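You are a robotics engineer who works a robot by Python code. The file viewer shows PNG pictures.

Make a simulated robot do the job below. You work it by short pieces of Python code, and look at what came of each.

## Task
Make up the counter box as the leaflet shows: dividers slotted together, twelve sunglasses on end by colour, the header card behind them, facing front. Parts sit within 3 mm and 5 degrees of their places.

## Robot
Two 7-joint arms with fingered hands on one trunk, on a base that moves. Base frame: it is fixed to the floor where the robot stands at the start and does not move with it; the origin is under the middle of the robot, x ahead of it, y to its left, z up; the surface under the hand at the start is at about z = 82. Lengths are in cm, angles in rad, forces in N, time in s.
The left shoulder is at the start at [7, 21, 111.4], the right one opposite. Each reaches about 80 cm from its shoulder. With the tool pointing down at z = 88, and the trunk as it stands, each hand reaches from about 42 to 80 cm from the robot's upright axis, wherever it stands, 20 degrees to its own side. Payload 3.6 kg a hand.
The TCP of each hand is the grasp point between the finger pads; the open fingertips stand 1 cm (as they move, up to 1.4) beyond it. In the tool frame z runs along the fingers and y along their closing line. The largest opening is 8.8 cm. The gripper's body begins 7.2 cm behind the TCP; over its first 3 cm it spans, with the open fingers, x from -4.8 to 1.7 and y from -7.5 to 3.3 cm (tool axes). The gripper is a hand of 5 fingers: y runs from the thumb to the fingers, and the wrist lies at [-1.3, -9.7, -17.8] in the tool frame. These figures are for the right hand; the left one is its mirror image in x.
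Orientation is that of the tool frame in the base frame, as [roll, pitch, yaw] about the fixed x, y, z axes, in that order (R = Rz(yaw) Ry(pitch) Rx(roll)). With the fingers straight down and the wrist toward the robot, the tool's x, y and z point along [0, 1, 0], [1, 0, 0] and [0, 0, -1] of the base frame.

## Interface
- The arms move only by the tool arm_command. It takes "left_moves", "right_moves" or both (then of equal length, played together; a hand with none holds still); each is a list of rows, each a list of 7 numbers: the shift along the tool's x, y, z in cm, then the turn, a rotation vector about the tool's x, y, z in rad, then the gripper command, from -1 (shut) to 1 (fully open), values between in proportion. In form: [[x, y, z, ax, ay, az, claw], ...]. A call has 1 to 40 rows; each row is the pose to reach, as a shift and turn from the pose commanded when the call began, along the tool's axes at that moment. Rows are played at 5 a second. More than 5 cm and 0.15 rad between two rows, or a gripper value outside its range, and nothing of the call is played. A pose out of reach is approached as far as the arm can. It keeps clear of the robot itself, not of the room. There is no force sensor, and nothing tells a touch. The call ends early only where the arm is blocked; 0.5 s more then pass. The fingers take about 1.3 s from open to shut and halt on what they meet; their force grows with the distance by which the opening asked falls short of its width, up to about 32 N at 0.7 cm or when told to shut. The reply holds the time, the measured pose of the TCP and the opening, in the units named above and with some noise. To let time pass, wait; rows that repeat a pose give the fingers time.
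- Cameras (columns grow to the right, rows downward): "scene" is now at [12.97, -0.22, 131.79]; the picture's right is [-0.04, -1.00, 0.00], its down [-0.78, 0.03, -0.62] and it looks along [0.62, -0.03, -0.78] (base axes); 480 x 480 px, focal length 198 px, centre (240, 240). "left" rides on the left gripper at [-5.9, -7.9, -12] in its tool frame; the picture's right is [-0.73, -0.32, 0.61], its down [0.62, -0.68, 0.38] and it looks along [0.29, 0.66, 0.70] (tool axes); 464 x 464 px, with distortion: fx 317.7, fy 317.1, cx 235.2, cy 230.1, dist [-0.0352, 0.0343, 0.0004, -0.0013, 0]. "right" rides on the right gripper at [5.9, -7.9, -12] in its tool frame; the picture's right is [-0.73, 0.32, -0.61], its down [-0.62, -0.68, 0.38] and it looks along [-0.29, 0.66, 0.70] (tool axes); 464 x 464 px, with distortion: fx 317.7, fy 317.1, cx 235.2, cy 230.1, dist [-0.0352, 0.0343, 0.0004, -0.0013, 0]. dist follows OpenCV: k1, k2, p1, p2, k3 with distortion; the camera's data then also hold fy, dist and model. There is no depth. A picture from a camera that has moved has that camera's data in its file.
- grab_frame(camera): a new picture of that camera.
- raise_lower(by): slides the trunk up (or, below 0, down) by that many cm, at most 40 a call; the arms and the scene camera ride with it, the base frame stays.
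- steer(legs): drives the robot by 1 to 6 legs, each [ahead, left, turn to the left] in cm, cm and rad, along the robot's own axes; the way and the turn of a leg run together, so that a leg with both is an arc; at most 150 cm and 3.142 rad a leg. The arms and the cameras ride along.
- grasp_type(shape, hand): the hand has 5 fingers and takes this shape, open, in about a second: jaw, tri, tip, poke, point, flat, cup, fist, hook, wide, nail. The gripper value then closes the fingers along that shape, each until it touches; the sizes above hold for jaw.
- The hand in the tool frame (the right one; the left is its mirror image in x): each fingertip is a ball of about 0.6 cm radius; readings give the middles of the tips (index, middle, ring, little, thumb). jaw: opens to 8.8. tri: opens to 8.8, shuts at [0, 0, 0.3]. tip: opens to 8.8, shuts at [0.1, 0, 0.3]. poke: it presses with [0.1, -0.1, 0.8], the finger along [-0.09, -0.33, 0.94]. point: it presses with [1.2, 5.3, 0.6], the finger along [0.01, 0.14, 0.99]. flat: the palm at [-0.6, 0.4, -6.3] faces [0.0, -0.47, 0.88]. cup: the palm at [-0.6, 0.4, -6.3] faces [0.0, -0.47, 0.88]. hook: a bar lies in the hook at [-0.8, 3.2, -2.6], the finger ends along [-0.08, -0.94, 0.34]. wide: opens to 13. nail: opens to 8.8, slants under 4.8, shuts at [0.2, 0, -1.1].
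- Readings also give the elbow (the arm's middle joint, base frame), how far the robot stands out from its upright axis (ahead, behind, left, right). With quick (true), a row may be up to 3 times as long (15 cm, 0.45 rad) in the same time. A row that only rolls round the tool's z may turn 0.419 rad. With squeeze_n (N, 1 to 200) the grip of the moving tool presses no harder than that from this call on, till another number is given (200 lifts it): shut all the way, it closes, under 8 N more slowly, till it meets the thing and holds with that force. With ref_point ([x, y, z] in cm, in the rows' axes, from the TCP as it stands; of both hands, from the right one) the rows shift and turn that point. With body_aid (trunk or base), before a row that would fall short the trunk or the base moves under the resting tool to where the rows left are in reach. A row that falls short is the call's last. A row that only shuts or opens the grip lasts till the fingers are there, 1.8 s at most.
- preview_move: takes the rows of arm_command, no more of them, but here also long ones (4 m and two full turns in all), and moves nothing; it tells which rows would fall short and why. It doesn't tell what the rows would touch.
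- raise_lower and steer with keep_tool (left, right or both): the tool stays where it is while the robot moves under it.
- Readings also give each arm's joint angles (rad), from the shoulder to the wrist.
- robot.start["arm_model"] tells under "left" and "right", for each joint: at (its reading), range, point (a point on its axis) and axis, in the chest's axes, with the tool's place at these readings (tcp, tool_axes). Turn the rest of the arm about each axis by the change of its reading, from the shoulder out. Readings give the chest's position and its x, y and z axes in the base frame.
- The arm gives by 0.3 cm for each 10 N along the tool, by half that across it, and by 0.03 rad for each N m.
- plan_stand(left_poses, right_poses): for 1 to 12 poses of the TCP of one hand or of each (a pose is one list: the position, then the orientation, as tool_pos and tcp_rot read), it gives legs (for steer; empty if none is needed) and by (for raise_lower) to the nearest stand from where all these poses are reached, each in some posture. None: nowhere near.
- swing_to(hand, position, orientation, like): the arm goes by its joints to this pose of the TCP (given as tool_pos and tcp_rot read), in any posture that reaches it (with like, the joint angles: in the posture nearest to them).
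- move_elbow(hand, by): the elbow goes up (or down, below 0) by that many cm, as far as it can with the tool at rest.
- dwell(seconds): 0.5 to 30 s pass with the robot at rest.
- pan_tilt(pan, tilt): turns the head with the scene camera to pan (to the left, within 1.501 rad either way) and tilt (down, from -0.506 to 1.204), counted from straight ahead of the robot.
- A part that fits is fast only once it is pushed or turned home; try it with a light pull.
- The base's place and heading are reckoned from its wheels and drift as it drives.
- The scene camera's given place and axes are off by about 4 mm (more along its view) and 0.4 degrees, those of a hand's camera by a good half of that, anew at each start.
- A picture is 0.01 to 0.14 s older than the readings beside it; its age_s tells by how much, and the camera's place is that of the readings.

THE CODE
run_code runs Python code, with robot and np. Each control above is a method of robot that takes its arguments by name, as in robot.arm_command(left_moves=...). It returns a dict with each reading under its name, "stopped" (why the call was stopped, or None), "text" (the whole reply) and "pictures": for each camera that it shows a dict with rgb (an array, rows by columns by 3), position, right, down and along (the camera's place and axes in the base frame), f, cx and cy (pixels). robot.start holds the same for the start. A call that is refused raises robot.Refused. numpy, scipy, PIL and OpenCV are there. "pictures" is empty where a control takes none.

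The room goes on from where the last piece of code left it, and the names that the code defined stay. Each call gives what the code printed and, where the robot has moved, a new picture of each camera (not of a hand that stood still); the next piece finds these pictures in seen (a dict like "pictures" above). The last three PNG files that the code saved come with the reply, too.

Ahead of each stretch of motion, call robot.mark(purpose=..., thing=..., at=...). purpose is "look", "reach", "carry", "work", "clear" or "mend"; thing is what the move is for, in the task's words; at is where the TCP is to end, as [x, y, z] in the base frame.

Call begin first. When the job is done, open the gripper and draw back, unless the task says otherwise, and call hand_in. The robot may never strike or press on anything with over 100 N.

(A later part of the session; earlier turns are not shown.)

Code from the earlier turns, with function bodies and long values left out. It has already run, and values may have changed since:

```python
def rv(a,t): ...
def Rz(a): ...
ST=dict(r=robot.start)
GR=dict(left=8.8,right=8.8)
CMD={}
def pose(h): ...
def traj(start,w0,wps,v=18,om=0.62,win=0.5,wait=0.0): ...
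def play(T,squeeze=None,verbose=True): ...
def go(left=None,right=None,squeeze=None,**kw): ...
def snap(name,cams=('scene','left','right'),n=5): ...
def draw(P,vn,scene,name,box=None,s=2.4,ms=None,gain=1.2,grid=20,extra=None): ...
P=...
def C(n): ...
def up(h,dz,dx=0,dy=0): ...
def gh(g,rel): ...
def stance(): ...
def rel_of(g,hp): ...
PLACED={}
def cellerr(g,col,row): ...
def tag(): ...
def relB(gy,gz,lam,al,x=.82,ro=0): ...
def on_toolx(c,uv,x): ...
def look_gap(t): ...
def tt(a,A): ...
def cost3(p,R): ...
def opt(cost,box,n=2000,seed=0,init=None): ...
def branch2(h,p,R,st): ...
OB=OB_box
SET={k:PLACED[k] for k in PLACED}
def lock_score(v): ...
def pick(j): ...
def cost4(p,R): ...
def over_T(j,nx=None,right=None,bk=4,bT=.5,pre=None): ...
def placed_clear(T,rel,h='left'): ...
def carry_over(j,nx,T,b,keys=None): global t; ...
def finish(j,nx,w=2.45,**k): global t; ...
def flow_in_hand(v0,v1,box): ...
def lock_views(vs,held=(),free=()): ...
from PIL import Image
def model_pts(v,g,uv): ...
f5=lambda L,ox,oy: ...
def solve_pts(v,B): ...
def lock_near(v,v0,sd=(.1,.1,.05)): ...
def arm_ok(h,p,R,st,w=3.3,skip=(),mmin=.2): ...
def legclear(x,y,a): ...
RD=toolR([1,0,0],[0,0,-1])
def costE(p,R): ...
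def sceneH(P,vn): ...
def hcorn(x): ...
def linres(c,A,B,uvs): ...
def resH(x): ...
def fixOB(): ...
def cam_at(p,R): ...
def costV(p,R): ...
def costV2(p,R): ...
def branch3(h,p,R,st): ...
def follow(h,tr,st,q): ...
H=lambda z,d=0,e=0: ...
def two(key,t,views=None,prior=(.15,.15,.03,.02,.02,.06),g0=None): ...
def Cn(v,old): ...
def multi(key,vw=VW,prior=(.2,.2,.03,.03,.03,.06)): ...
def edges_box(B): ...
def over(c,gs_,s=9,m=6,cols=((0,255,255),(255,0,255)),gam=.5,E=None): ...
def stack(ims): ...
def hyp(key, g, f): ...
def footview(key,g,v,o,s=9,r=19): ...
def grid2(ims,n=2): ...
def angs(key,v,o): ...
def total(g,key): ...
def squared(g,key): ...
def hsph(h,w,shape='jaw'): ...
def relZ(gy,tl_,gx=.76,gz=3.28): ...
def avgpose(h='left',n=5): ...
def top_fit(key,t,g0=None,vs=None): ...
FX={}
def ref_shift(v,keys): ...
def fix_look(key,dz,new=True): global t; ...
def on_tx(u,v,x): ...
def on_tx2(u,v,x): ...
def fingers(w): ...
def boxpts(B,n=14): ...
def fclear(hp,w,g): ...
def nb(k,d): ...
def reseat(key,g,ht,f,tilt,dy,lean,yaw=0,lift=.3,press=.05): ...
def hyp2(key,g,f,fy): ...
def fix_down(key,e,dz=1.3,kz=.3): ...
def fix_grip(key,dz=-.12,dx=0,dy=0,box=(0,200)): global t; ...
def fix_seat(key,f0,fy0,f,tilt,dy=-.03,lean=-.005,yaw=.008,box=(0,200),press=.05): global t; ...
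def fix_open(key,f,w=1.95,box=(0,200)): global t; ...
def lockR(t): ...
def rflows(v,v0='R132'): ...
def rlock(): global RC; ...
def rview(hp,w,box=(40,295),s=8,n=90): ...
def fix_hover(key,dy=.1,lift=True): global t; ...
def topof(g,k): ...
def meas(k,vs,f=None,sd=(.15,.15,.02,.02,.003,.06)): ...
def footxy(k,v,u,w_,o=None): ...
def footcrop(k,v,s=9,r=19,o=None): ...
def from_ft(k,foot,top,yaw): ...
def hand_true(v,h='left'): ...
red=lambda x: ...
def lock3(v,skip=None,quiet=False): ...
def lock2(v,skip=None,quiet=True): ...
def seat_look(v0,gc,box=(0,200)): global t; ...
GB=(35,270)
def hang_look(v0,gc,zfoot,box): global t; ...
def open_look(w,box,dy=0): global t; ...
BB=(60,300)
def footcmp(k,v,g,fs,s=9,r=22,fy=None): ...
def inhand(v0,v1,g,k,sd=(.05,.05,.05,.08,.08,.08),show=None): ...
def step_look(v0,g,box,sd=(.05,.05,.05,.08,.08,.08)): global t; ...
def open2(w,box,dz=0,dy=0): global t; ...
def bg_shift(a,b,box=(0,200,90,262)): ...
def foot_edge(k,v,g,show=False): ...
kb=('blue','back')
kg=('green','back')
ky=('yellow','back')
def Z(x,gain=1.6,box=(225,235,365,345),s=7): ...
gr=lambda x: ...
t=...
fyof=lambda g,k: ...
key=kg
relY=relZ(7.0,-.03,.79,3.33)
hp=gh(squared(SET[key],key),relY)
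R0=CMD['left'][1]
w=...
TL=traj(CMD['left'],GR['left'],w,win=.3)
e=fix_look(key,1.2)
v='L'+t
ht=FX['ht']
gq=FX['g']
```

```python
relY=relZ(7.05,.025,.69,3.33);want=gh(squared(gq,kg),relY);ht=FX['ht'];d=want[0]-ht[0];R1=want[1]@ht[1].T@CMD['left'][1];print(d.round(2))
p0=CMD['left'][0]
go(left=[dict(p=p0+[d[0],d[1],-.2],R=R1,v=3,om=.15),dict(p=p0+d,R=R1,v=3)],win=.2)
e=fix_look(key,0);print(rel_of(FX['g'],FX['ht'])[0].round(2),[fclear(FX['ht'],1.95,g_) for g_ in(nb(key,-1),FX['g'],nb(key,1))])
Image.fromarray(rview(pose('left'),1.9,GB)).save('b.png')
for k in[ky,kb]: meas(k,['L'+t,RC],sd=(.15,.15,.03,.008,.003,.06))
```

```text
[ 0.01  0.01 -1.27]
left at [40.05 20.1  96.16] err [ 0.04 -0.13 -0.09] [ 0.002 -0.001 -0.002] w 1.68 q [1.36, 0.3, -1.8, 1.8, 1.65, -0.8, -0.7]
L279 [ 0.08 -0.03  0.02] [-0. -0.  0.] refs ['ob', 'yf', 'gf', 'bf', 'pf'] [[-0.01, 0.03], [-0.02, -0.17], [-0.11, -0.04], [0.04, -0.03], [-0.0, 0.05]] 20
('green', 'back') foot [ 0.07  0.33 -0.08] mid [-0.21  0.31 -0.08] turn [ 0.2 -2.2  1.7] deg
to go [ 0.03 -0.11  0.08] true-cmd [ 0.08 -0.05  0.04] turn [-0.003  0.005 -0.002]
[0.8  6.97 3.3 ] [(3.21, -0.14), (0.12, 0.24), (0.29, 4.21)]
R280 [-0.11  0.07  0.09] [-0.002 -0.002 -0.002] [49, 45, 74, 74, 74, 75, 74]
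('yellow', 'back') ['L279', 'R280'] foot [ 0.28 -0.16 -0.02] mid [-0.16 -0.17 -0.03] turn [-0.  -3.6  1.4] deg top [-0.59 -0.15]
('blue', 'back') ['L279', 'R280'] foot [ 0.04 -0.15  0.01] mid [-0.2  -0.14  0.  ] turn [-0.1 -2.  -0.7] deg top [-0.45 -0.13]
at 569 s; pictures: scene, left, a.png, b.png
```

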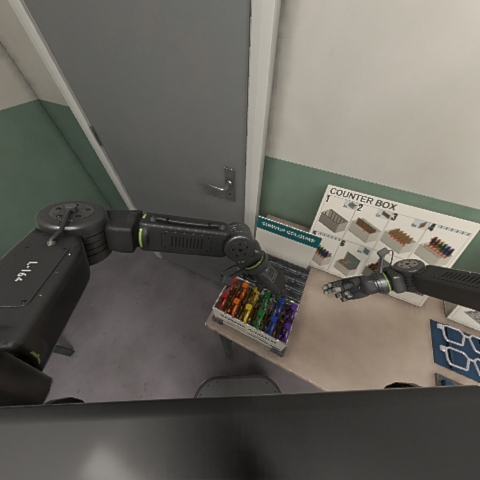

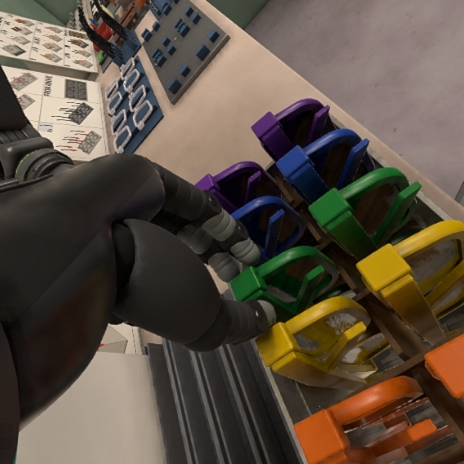

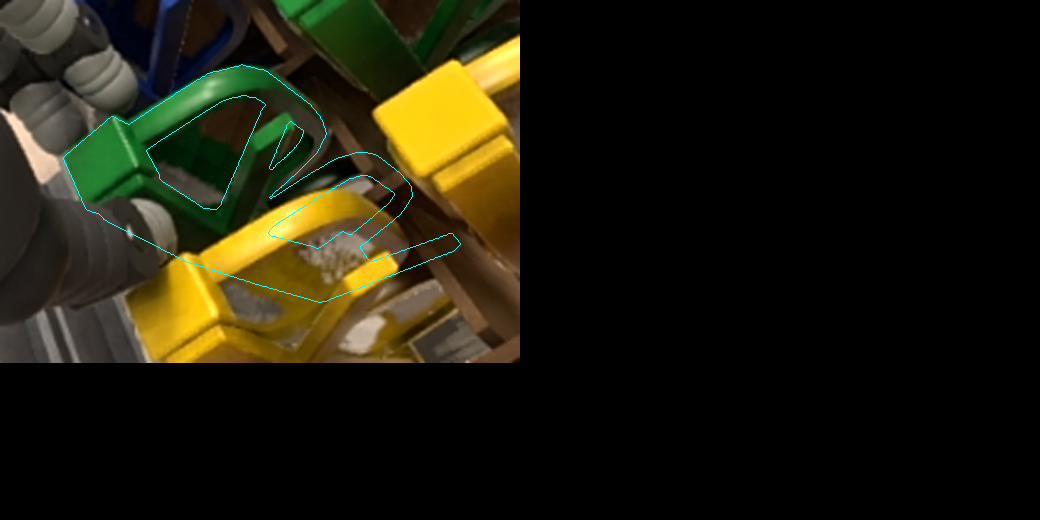

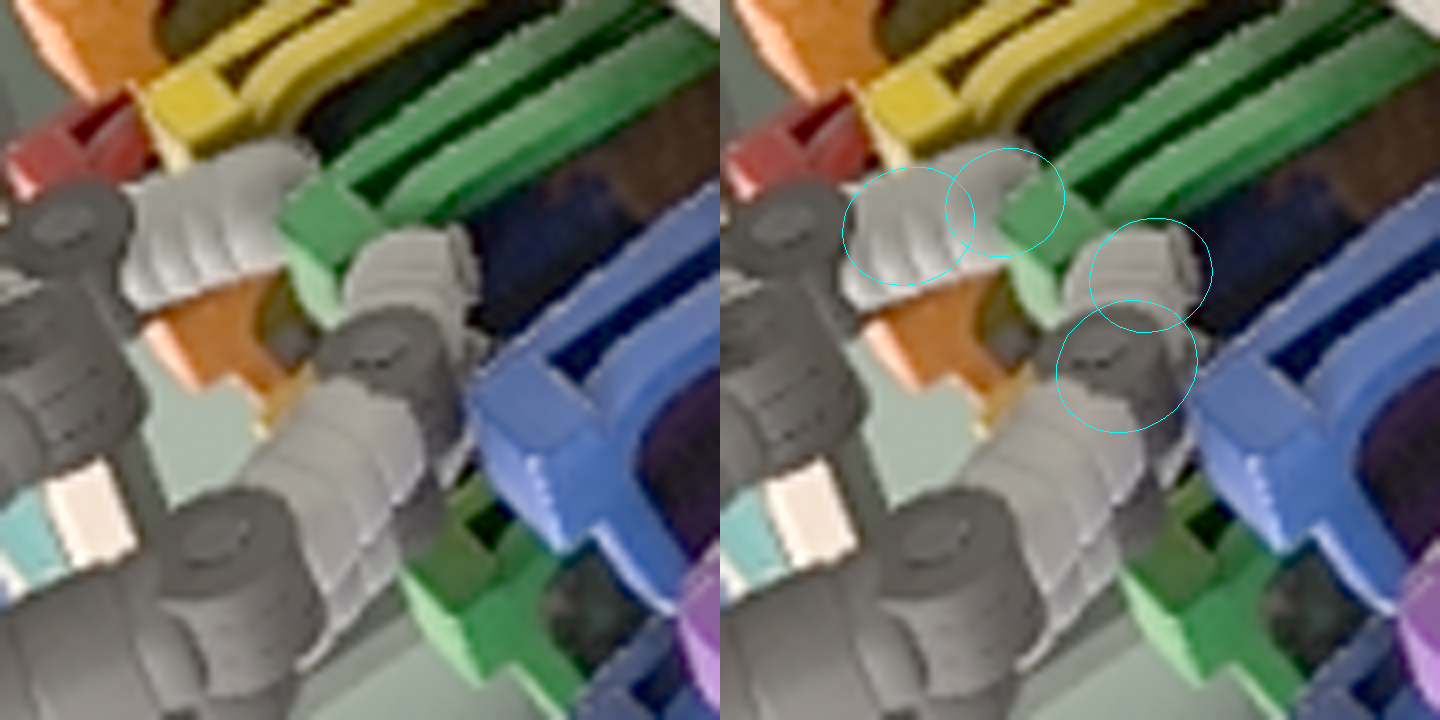

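```python
vo='L'+t;go_=hyp2(key,FX['g'],.08,.32);print(cellerr(go_,*key),topof(go_,key))
p1=up('left',.1,0,-.05);play({'left':[(p1,CMD['left'][1],GR['left']),(p1,CMD['left'][1],0)]},squeeze=5)
v,g=step_look(vo,go_,GB,(.15,.15,.15,.08,.08,.08));gyl=meas(ky,[v,RC],sd=(.25,.25,.03,.01,.005,.06));gbl=meas(kb,[v,RC],sd=(.25,.25,.03,.01,.005,.06))
if abs(topof(gyl,ky)[1]+.17)<.12 and abs(topof(gbl,kb)[1]+.12)<.15:
    fy=fyof(g,key)[1];dy=float(.12-topof(g,key)[1]);a=float(np.clip((.02-fy-dy)/13.9,-.02,.02));print(fy,dy,a)
    p0,R0=CMD['left'];R1=rv([1,0,0],a)@rv([0,1,0],.03)@R0
    go(left=[dict(p=p0+[.08,dy*.3,.5],R=R0,v=2),dict(p=p0+[.15,dy,.5],R=R1,v=1.5,om=.1)],win=.2)
    vg,gg_,Rg=v,g,RC;v,g=step_look(v,g,GB)
```

```text
foot [ 0.08  0.32 -0.08] mid [-0.2   0.3  -0.09] turn [ 0.1 -2.3  1.7] deg [-0.46  0.32 -0.05]
left at [39.98 20.07 96.28] err [-0.03 -0.11 -0.07] [ 0.004 -0.002 -0.001] w 0.97 q [1.36, 0.29, -1.8, 1.8, 1.65, -0.8, -0.69]
L281 [0.07 0.07 0.  ] [ 0.001 -0.002  0.   ] refs ['ob', 'yf', 'yb', 'gf', 'bf', 'pf'] [[0.05, -0.04], [-0.01, -0.09], [0.03, 0.08], [-0.11, 0.01], [0.02, -0.01], [-0.02, 0.04]] 11
L279 L281 n 79 of 105 lowest 0.7 shift [ 0.02 -0.02  0.04] turn [-2.05 -2.26 -0.11] sd [0.15 0.19 0.16] med 0.16
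diff foot [ 0.64 -0.23  0.03] mid [0.08 0.02 0.01] turn [-2.1 -4.6  1.6] deg [-0.47  0.3   0.09] 5.3
R282 [-0.1   0.07  0.08] [-0.002 -0.002 -0.002] [75, 75, 76, 77, 76, 76, 77]
fit  foot [ 0.62 -0.26  0.03] mid [ 0.07 -0.01  0.01] turn [-2.1 -4.6  0.3] deg [-0.49  0.26  0.09] hand [40.08 20.16 96.38] [0.8  6.94 3.3 ] [[-0.8, 1.19, 0.38], [0.69, 1.22, 0.29]]
('yellow', 'back') ['L281', 'R282'] foot [ 0.3  -0.09 -0.02] mid [-0.14 -0.12 -0.04] turn [ 0.2 -3.6  2.2] deg top [-0.56 -0.11]
('blue', 'back') ['L281', 'R282'] foot [ 0.06 -0.18  0.  ] mid [-0.18 -0.15 -0.  ] turn [-0.3 -2.  -1.2] deg top [-0.43 -0.14]
-0.225321737681277 -0.18 0.02
left at [40.27 19.76 96.82] err [ 0.11 -0.24 -0.03] [-0.003 -0.003 -0.001] w 1.02 q [1.37, 0.27, -1.79, 1.78, 1.68, -0.84, -0.68]
L283 [ 0.07  0.1  -0.08] [ 0.001 -0.001  0.001] refs ['ob', 'yf', 'yb', 'gf', 'bf', 'pf'] [[0.05, 0.01], [-0.03, -0.16], [-0.01, 0.01], [-0.11, -0.03], [-0.01, -0.02], [-0.01, 0.07]] 37
L281 L283 n 64 of 80 lowest -1.1 shift [-0.01  0.02  0.02] turn [-0.19  0.17  0.08] sd [0.1  0.22 0.2 ] med 0.13
diff foot [ 0.38 -0.24  0.47] mid [ 0.03 -0.11  0.46] turn [-1.  -2.8  1.7] deg [-0.3   0.04  0.51] 3.4
R284 [-0.07  0.04  0.09] [-0.001 -0.003  0.   ] [42, 66, 60, 41, 43, 61, 41]
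fit  foot [ 0.39 -0.29  0.47] mid [ 0.04 -0.15  0.46] turn [-1.2 -2.9  1.2] deg [-0.29  0.02  0.52] hand [40.26 19.87 96.79] [0.78 6.92 3.3 ] [[-0.68, 1.11, 0.24], [0.69, 1.22, 0.29]]
at 572 s; pictures: scene, left, b.png, a.png
```

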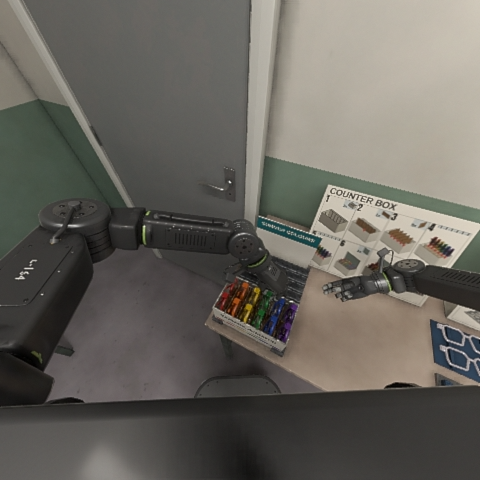

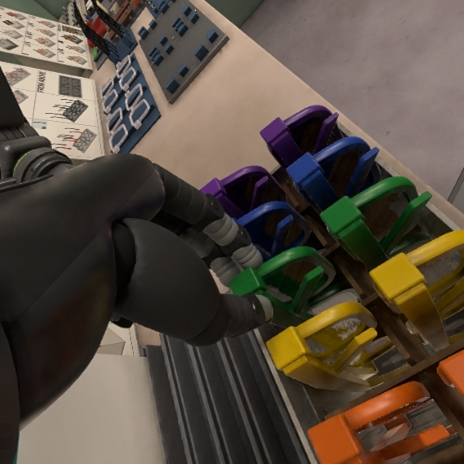

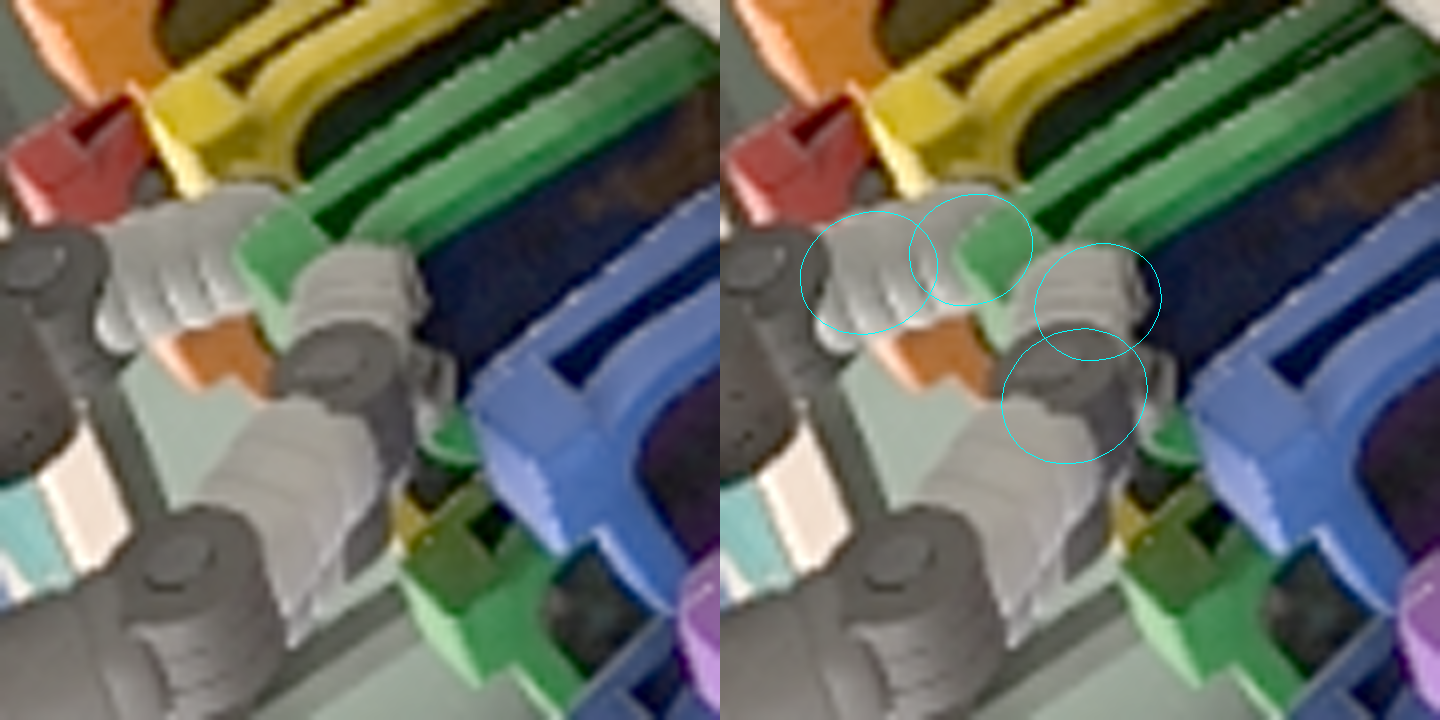

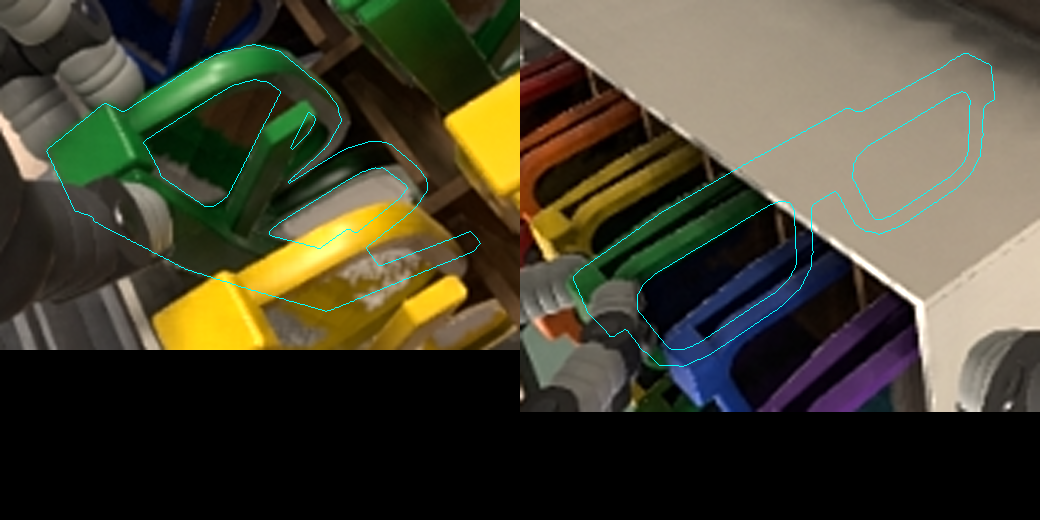

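```python
ht=FX['ht'];Q=Rz(-.02)@rv([0,1,0],.016)
for dy in(.15,.25):
    h=(ht[0]+[-.02,dy,-.46],Q@ht[1]);print(dy,[(w_,fclear(h,w_,SET[ky])[1],fclear(h,w_,SET[kb])[0]) for w_ in(1.25,1.85)])
p0,R0=CMD['left'];R1=Q@R0
go(left=[dict(p=p0+[-.02,.25,-.05],R=R1,v=1,om=.08),dict(p=p0+[-.02,.25,-.52],R=R1,v=1)],win=.2)
v,g=step_look(v,g,GB)
print([(w_,fclear(FX['ht'],w_,SET[ky])[1],fclear(FX['ht'],w_,SET[kb])[0]) for w_ in(1.25,1.85)])
```

```text
0.15 [(1.25, 0.29, 0.39), (1.85, 0.07, 0.18)]
0.25 [(1.25, 0.2, 0.48), (1.85, -0.01, 0.26)]
left at [40.16 20.14 96.32] err [ 0.02 -0.11 -0.01] [0.002 0.002 0.003] w 1.02 q [1.36, 0.26, -1.78, 1.75, 1.71, -0.86, -0.73]
L285 [0.16 0.01 0.02] [-0.    -0.001  0.001] refs ['ob', 'yf', 'yb', 'gf', 'bf', 'pf'] [[0.01, 0.02], [-0.03, -0.14], [-0.01, 0.0], [-0.11, -0.02], [0.04, -0.02], [-0.01, 0.07]] 28
L283 L285 n 72 of 101 lowest -1.1 shift [-0.01  0.01  0.01] turn [-1.29  0.35 -0.19] sd [0.11 0.19 0.19] med 0.1
diff foot [ 0.04 -0.18  0.09] mid [-0.12  0.08  0.09] turn [-2.2 -1.4  0.7] deg [-0.28  0.36  0.12] 2.7
R286 [-0.06  0.12  0.08] [-0.002 -0.002 -0.002] [59, 73, 73, 73, 72, 74, 74]
fit  foot [-0.   -0.18  0.1 ] mid [-0.16  0.08  0.09] turn [-2.2 -1.3 -0.1] deg [-0.32  0.34  0.13] hand [40.27 20.17 96.39] [0.76 6.91 3.31] [[-0.68, 1.11, 0.24], [0.69, 1.22, 0.29]]
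[(1.25, 0.2, 0.56), (1.85, -0.02, 0.34)]
at 573 s; pictures: scene, left, b.png, a.png
```

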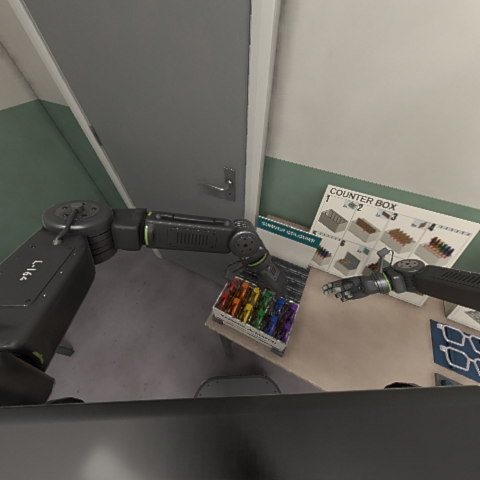

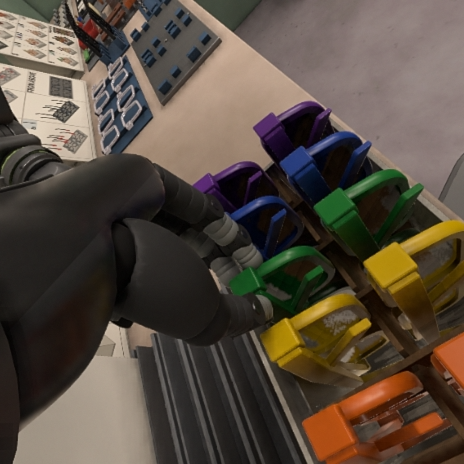

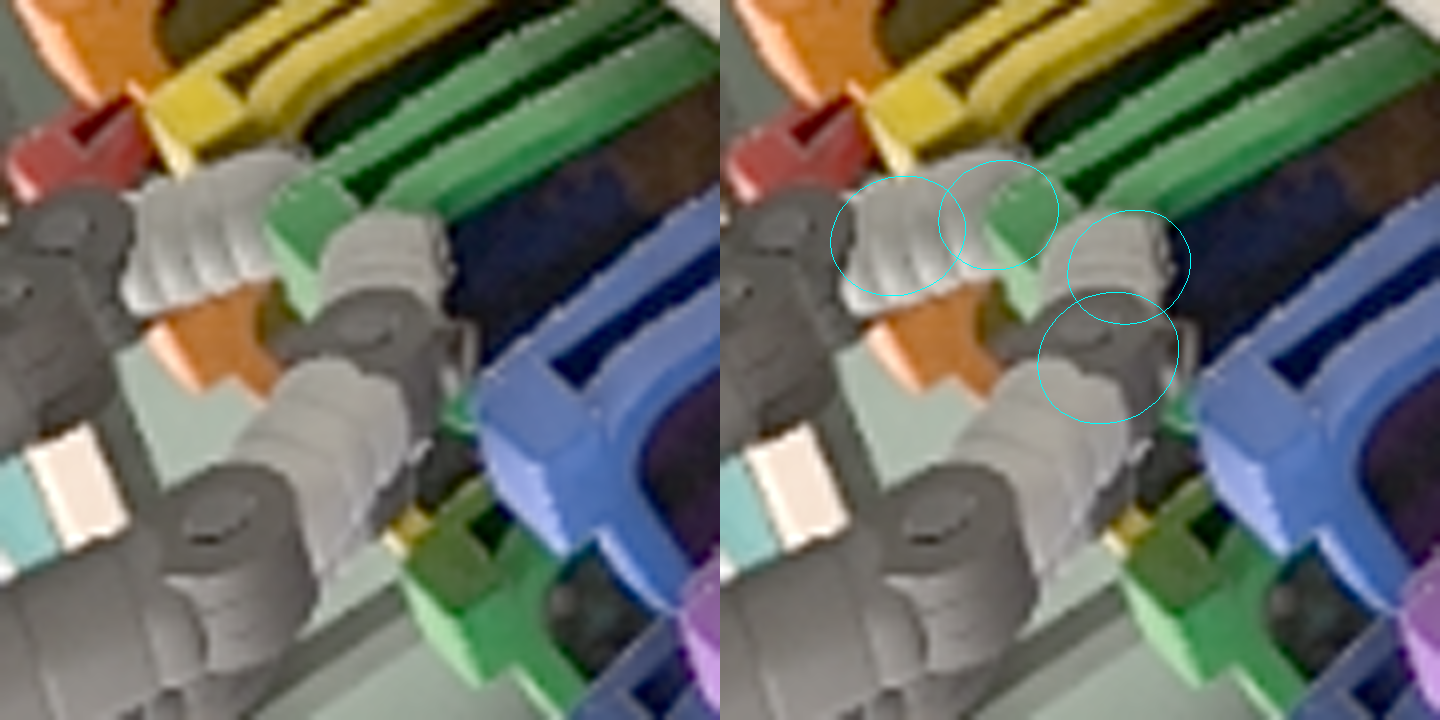

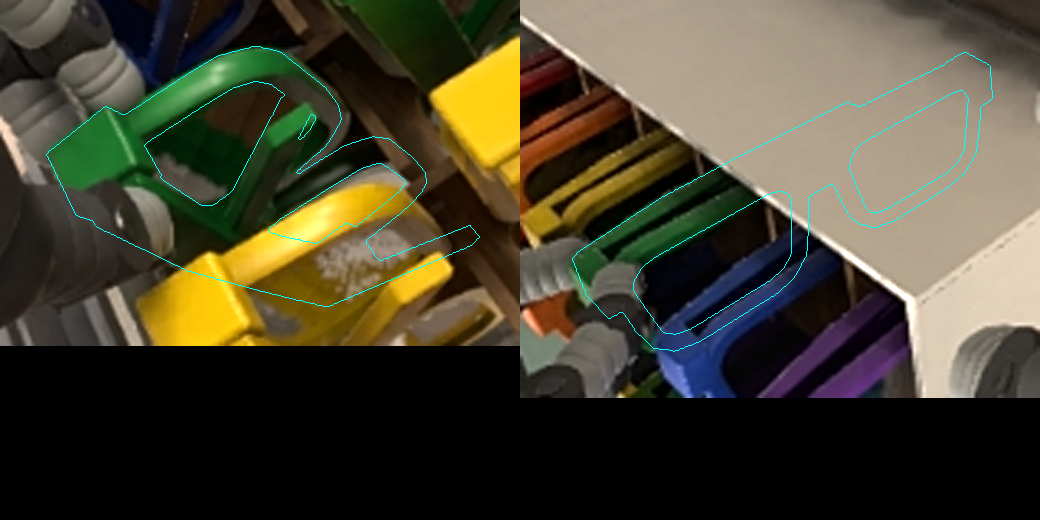

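```python
p0,R0=CMD['left'];R1=Rz(.015)@R0;R2=rv([1,0,0],-.04)@R1
go(left=[dict(p=p0+[.03,.13,0],R=R1,v=.8),dict(p=p0+[.03,.13,-.26],R=R1,v=.7),dict(p=p0+[.03,.13,-.27],R=R1,T=.3),dict(p=p0+[0,-.2,-.25],R=R2,v=.8,om=.1)],win=.2)
v,g=step_look(v,g,GB)
print([(w_,fclear(FX['ht'],w_,SET[ky])[1],fclear(FX['ht'],w_,SET[kb])[0]) for w_ in(1.25,1.85)])
```

```text
left at [40.26 19.85 96.19] err [ 0.12 -0.2   0.11] [ 0.     0.002 -0.001] w 1.1 q [1.33, 0.28, -1.77, 1.75, 1.72, -0.84, -0.75]
L287 [-0.01  0.08 -0.09] [-0.    -0.001  0.   ] refs ['ob', 'yf', 'yb', 'gf', 'bf', 'pf'] [[0.03, 0.03], [-0.02, -0.13], [-0.01, 0.01], [-0.02, -0.01], [0.03, -0.03], [-0.02, 0.05]] 28
L285 L287 n 60 of 86 lowest 1.1 shift [-0.02 -0.06  0.05] turn [3.37 0.1  0.75] sd [0.19 0.27 0.27] med 0.2
diff foot [-0.09 -0.26 -0.04] mid [-0.23 -0.11 -0.05] turn [-1.2 -1.2  2.2] deg [-0.36  0.08 -0.02] 2.8
R288 [-0.06  0.12  0.08] [-0.002 -0.002 -0.002] [70, 71, 71, 71, 71, 73, 74]
fit  foot [-0.07 -0.26 -0.04] mid [-0.22 -0.11 -0.04] turn [-1.3 -1.2  2.4] deg [-0.35  0.09 -0.01] hand [40.22 19.97 96.2 ] [0.84 6.86 3.33] [[-0.79, 1.22, 0.44], [0.87, 1.18, 0.24]]
[(1.25, 0.2, 0.36), (1.85, -0.01, 0.15)]
at 575 s; pictures: scene, b.png, a.png
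```

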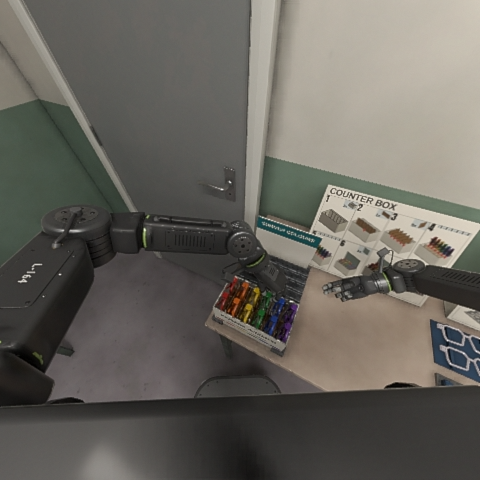

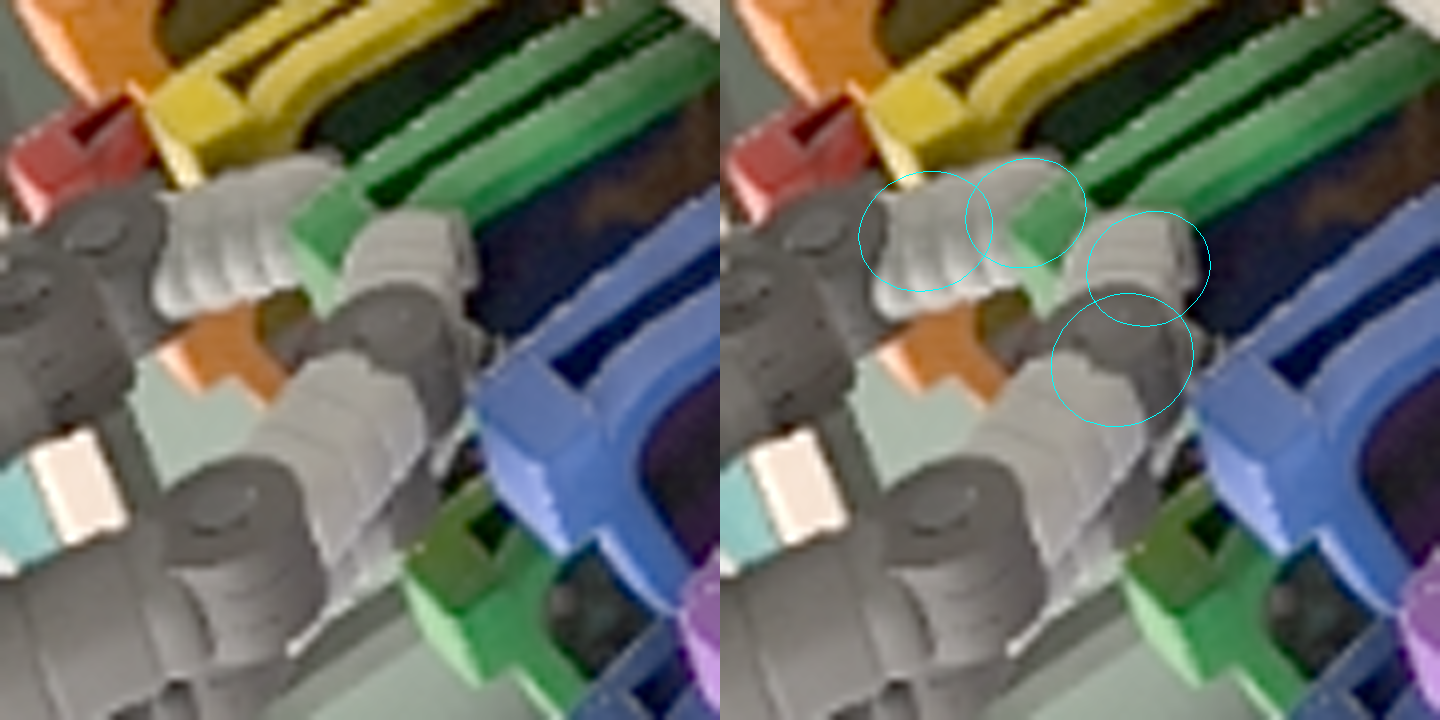

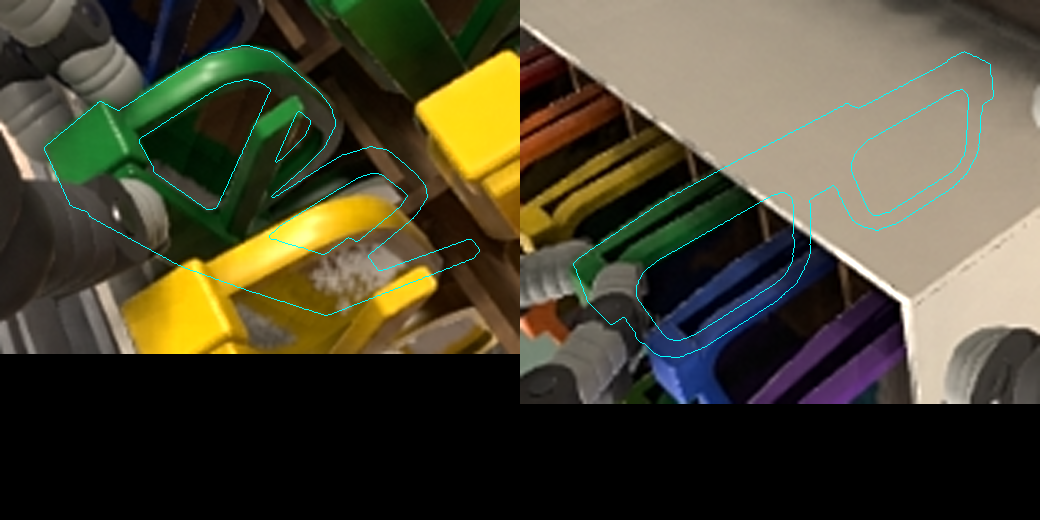

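```python
g_=inhand('L279',v,go_,key,(.15,.15,.15,.1,.1,.1));print(cellerr(g_,*key),topof(g_,key))
g0=hyp2(kg,top_fit(kg,None,g0=hyp2(kg,squared(gh and go_,kg),.56,-.03),vs=['L245']),.56,-.03)
for v0,f0,fy0 in[('L245',.58,-.03),('L226',.58,-.2),('L263',.1,.32)]:
    g0=top_fit(kg,None,g0=from_ft(kg,(f0,fy0),(-.35-.6*f0,fy0),1),vs=[v0]);g0=hyp2(kg,g0,f0,fy0)
    g_=inhand(v0,v,g0,key,(.15,.15,.15,.1,.1,.1));print('   ',cellerr(g_,*key),topof(g_,key))
```

```text
L279 L287 n 79 of 105 lowest 0.7 shift [ 0.03 -0.11  0.03] turn [ 1.23 -0.46  0.36] sd [0.16 0.17 0.18] med 0.21
foot [-0.3  0.  -0.1] mid [-0.31 -0.02 -0.1 ] turn [ 0.2 -0.1  1.8] deg [-0.31 -0.   -0.1 ]
L245 L287 n 61 of 98 lowest 1.6 shift [-0.02 -0.03  0.16] turn [-3.18 -0.94 -0.58] sd [0.47 0.32 0.26] med 0.12
    foot [-0.14  0.19  0.04] mid [-0.27  0.11  0.04] turn [ 0.7 -1.1  1.4] deg [-0.39  0.05  0.05]
L226 L287 n 60 of 88 lowest 1.9 shift [ 0.03 -0.15  0.11] turn [0.24 0.17 0.39] sd [0.66 0.36 0.28] med 0.15
    foot [-0.35  0.46 -0.06] mid [-0.34  0.17 -0.07] turn [2.4 0.1 1.3] deg [-0.32 -0.09 -0.1 ]
L263 L287 n 59 of 94 lowest 1.0 shift [ 0.15 -0.19  0.09] turn [ 0.35 -0.75 -0.65] sd [0.16 0.35 0.39] med 0.29
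    foot [ 0.58 -0.03 -0.12] mid [ 0.02 -0.05 -0.14] turn [ 0.1 -4.6  2. ] deg [-0.53 -0.03 -0.07]
at 575 s; pictures: none, as the robot has not moved
```

```python
FX['g']=hyp2(key,g,-.1,0.)
open2(1.8,GB,0,0)
```

```text
left at [40.26 19.95 96.04] err [ 0.12 -0.1  -0.04] [ 0.     0.002 -0.001] w 1.58 q [1.33, 0.28, -1.77, 1.75, 1.72, -0.84, -0.75]
L289 [ 0.   -0.04  0.03] [ 0.    -0.001  0.   ] refs ['ob', 'yf', 'yb', 'gf', 'bf', 'pf'] [[0.03, 0.04], [-0.01, -0.14], [-0.02, -0.01], [-0.01, -0.0], [0.05, -0.01], [-0.03, 0.07]] 26
L287 L289 n 84 of 102 lowest -1.1 shift [-0.05 -0.02  0.12] turn [ 0.07  0.26 -0.22] sd [0.09 0.21 0.21] med 0.16
diff foot [-0.16  0.03 -0.08] mid [-0.28  0.04 -0.08] turn [-0.1 -1.   1.9] deg [-0.38  0.08 -0.06] 2.2
R290 [-0.06  0.14  0.09] [-0.002 -0.001 -0.003] [76, 75, 75, 75, 76, 78, 76]
fit  foot [-0.18  0.05 -0.03] mid [-0.29  0.04 -0.03] turn [ 0.  -1.   1.4] deg [-0.4   0.06 -0.02] 1.7
('yellow', 'back') ['L289', 'R290'] foot [ 0.29 -0.15 -0.02] mid [-0.16 -0.18 -0.04] turn [ 0.2 -3.7  0.9] deg top [-0.59 -0.19]
('blue', 'back') ['L289', 'R290'] foot [ 0.09 -0.26 -0.  ] mid [-0.15 -0.25 -0.01] turn [-0.  -2.  -3.6] deg top [-0.43 -0.31]
at 576 s; pictures: scene, left, b.png, a.png
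```

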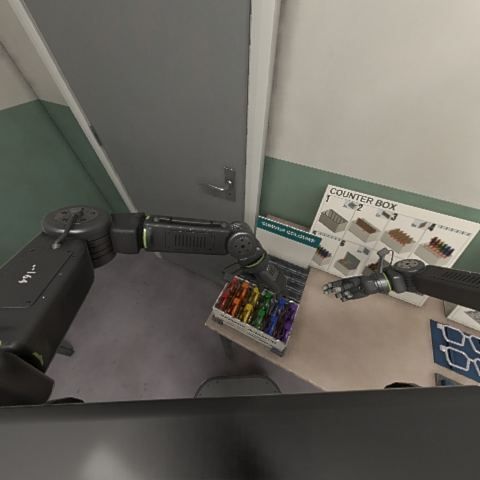

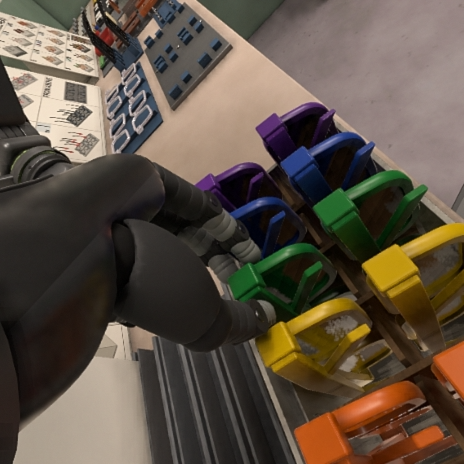

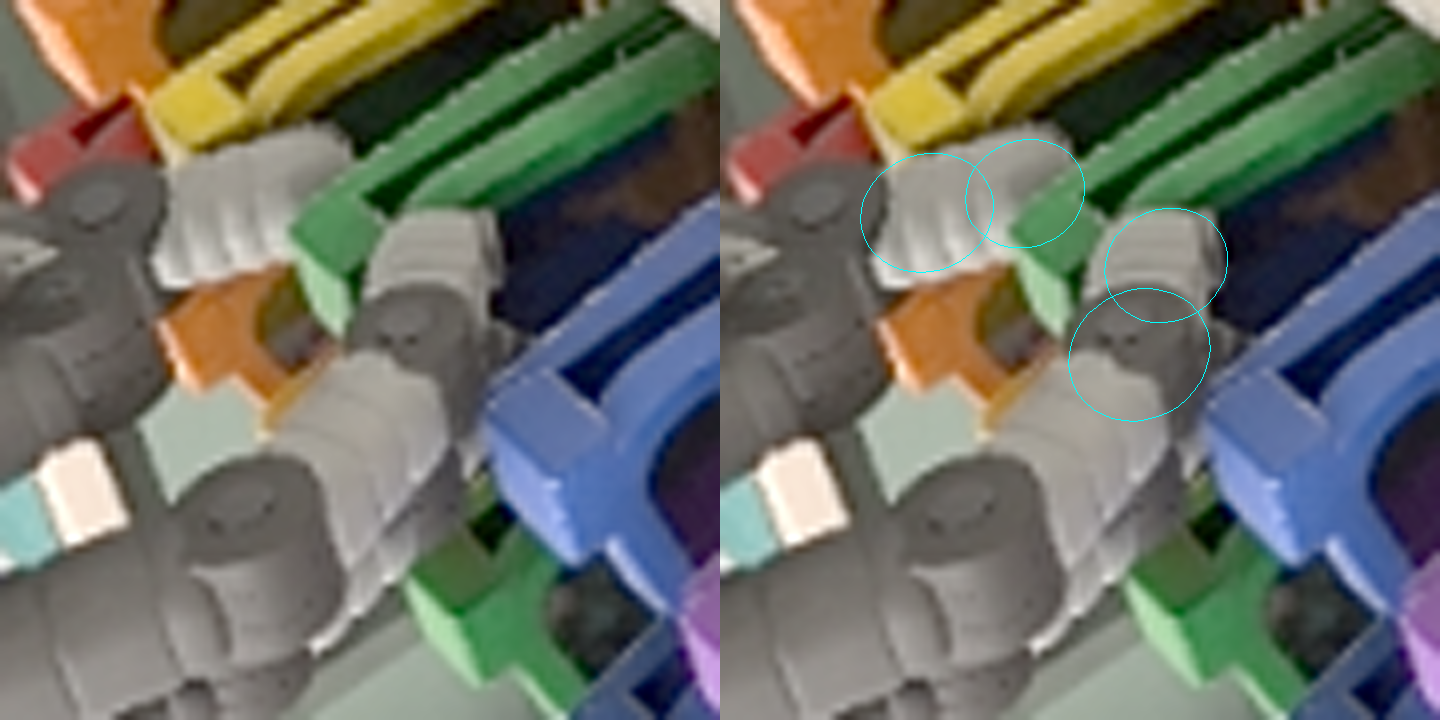

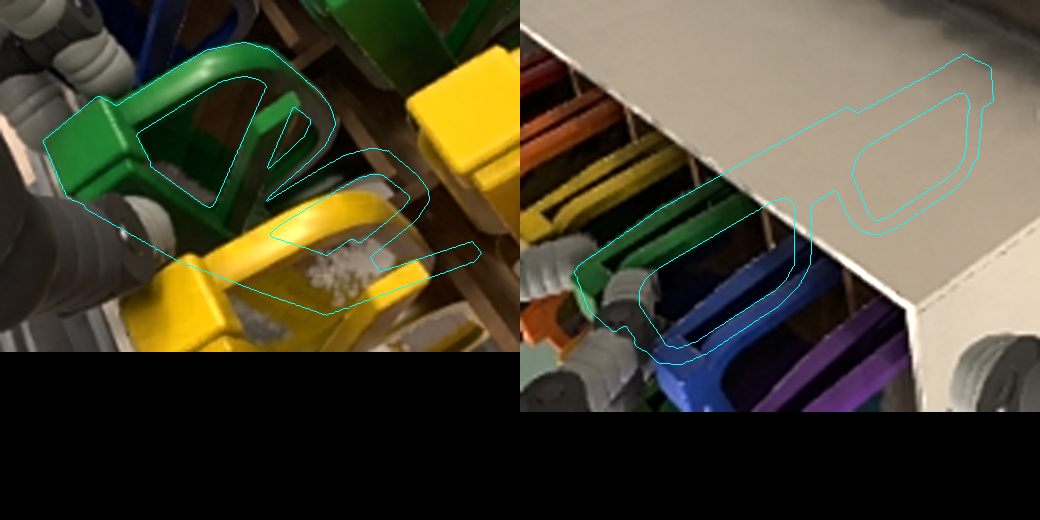

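```python
R0=CMD['left'][1]
robot.mark(purpose='clear',thing='green sunglasses',at=up('left',2.6).round(1).tolist())
go(left=[dict(p=up('left',.5,.08,.02),R=R0,v=1.5),dict(p=up('left',1.2,.12,.02),R=R0,v=4),dict(p=up('left',2.6,.1),R=R0,v=9)],win=.3)
t=tag();snap(t,('left',));v='L'+t;lock2(v,key);rlock()
for k in[('orange','back'),ky,kg,kb,('purple','back')]: meas(k,[v,RC],sd=(.15,.15,.03,.008,.003,.06));meas(k,[v],sd=(.15,.15,.03,.008,.003,.06))
Image.fromarray(np.hstack([rview(pose('left'),1.8,GB)[:,:720],rview(pose('left'),1.8,BB)[:,:720]])).save('b.png')
```

```text
left at [40.21 19.88 98.69] err [-0.03 -0.17  0.01] [ 0.     0.002 -0.001] w 1.6 q [1.38, 0.29, -1.75, 1.78, 1.76, -0.86, -0.72]
L291 [ 0.05 -0.04 -0.03] [-0.001  0.    -0.001] refs ['ob', 'yf', 'yb', 'gf', 'bf', 'pf'] [[0.02, 0.02], [-0.02, -0.16], [-0.01, 0.02], [-0.02, -0.02], [0.03, -0.03], [-0.03, 0.05]] 49
R292 [-0.07  0.08  0.08] [-0.001 -0.003 -0.002] [69, 82, 82, 75, 63, 79, 82]
('orange', 'back') ['L291', 'R292'] foot [ 0.4  -0.15 -0.03] mid [-0.11 -0.11 -0.05] turn [-0.3 -4.2 -1.9] deg top [-0.64 -0.1 ]
('orange', 'back') ['L291'] foot [ 0.39 -0.15 -0.03] mid [-0.12 -0.11 -0.05] turn [-0.3 -4.2 -1.9] deg top [-0.64 -0.1 ]
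('yellow', 'back') ['L291', 'R292'] foot [ 0.27 -0.14 -0.02] mid [-0.16 -0.16 -0.03] turn [ 0.2 -3.6  1.4] deg top [-0.59 -0.16]
('yellow', 'back') ['L291'] foot [ 0.27 -0.14 -0.02] mid [-0.17 -0.16 -0.04] turn [ 0.2 -3.6  1.6] deg top [-0.59 -0.16]
('green', 'back') ['L291', 'R292'] foot [-0.18  0.04 -0.02] mid [-0.29  0.05 -0.02] turn [-0.1 -1.   1.5] deg top [-0.4   0.09]
('green', 'back') ['L291'] foot [-0.18  0.05 -0.03] mid [-0.3   0.05 -0.03] turn [-0.  -1.   1.9] deg top [-0.4   0.09]
('blue', 'back') ['L291', 'R292'] foot [ 0.11 -0.17 -0.01] mid [-0.13 -0.12 -0.01] turn [-0.3 -2.  -3.8] deg top [-0.41 -0.15]
('blue', 'back') ['L291'] foot [ 0.1  -0.11 -0.02] mid [-0.14 -0.09 -0.02] turn [-0.1 -2.  -2. ] deg top [-0.4 -0.1]
('purple', 'back') ['L291', 'R292'] foot [ 0.11 -0.1  -0.03] mid [-0.22 -0.09 -0.03] turn [-0.  -2.7 -4. ] deg top [-0.59 -0.15]
('purple', 'back') ['L291'] foot [ 0.11 -0.1  -0.03] mid [-0.22 -0.1  -0.04] turn [ 0.1 -2.7 -3.2] deg top [-0.58 -0.15]
R293 [-0.06  0.06  0.08] [-0.001 -0.003 -0.001] [52, 74, 58, 42, 56, 76, 76]
R294 [-0.07  0.11  0.09] [-0.002 -0.002 -0.002] [71, 85, 84, 78, 85, 85, 85]
at 578 s; pictures: scene, left, b.png
```

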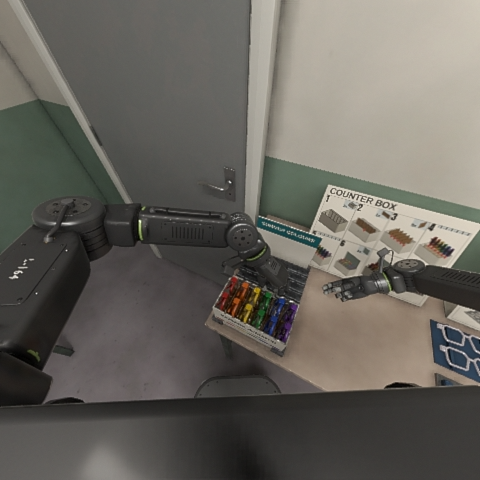

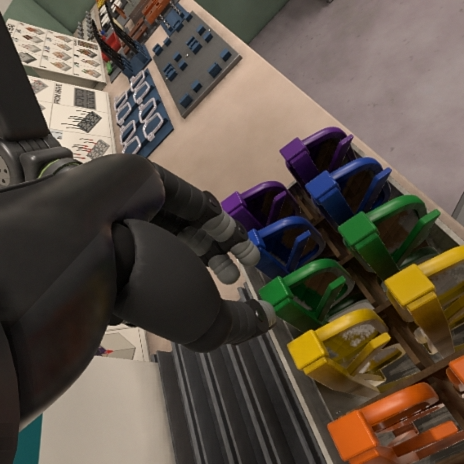

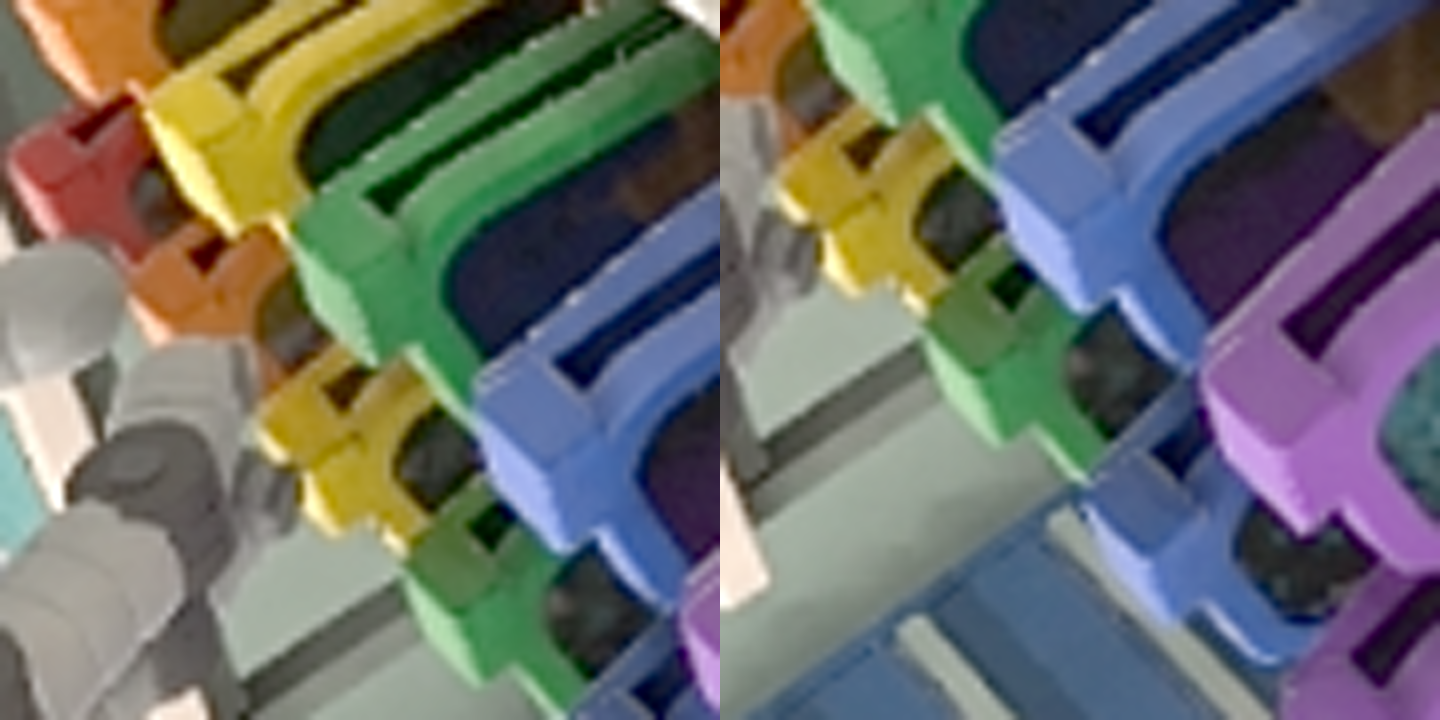

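```python
for k in[kg,kb,('purple','back')]: SET[k]=PLACED[k]=meas(k,[v,RC],sd=(.15,.15,.03,.008,.003,.06))
SET[kg]=PLACED[kg]=hyp(kg,SET[kg],0.)
t=tag();snap(t,('scene','right'));print({k:round(float(P[k]),3) for k in['h_x','h_y','h_w','h_l','hL','hH','z0','bA','bB','bt','bz','bzp','bxp','bx','by','bw']})
draw(P,'S'+t,sceneH,'a.png',(200,190,340,360),7,gain=1.3)
Image.fromarray(C('R'+t)['rgb'].astype('uint8')).resize((928,928)).save('b.png')
print(OB.keys(),OB['header']);print(RD,stance(),ST['r']['left_joint angles'],ST['r']['left_elbow'])
```

```text
('green', 'back') ['L291', 'R294'] foot [-0.18  0.03 -0.02] mid [-0.3   0.04 -0.02] turn [-0.1 -1.   1.3] deg top [-0.41  0.08]
('blue', 'back') ['L291', 'R294'] foot [ 0.11 -0.17 -0.  ] mid [-0.13 -0.12 -0.01] turn [-0.3 -2.  -4. ] deg top [-0.41 -0.15]
('purple', 'back') ['L291', 'R294'] foot [ 0.11 -0.1  -0.03] mid [-0.22 -0.09 -0.04] turn [ 0.  -2.7 -4. ] deg top [-0.59 -0.16]
{'h_x': 61.514, 'h_y': 22.232, 'h_w': -0.002, 'h_l': -0.012, 'hL': 20.804, 'hH': 20.156, 'z0': 82.557, 'bA': 11.801, 'bB': 21.877, 'bt': 0.3, 'bz': 92.611, 'bzp': 91.75, 'bxp': 4.97, 'bx': 37.141, 'by': 22.047, 'bw': 0.005}
dict_keys(['table', 'box', 'boxfill', 'rack', 'header', 'wall', 'leaf0', 'leaf1', 'leaf2']) (array([61.41442709, 22.23204269,  0.        ]), array([[ 0.99999866,  0.00163753,  0.        ],
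       [-0.00163753,  0.99999866,  0.        ],
       [ 0.        ,  0.        ,  1.        ]]), [-0.35, -10.55, 82], [0.35, 10.55, 102.7])
[[-0.  1.  0.]
 [ 1.  0.  0.]
 [ 0.  0. -1.]] (5.22, 11.09, 0.504, 128.7) [1.384, 0.286, -1.749, 1.78, 1.758, -0.86, -0.724] [24.07, 52.41, 122.89]
at 578 s; pictures: a.png, b.png
```

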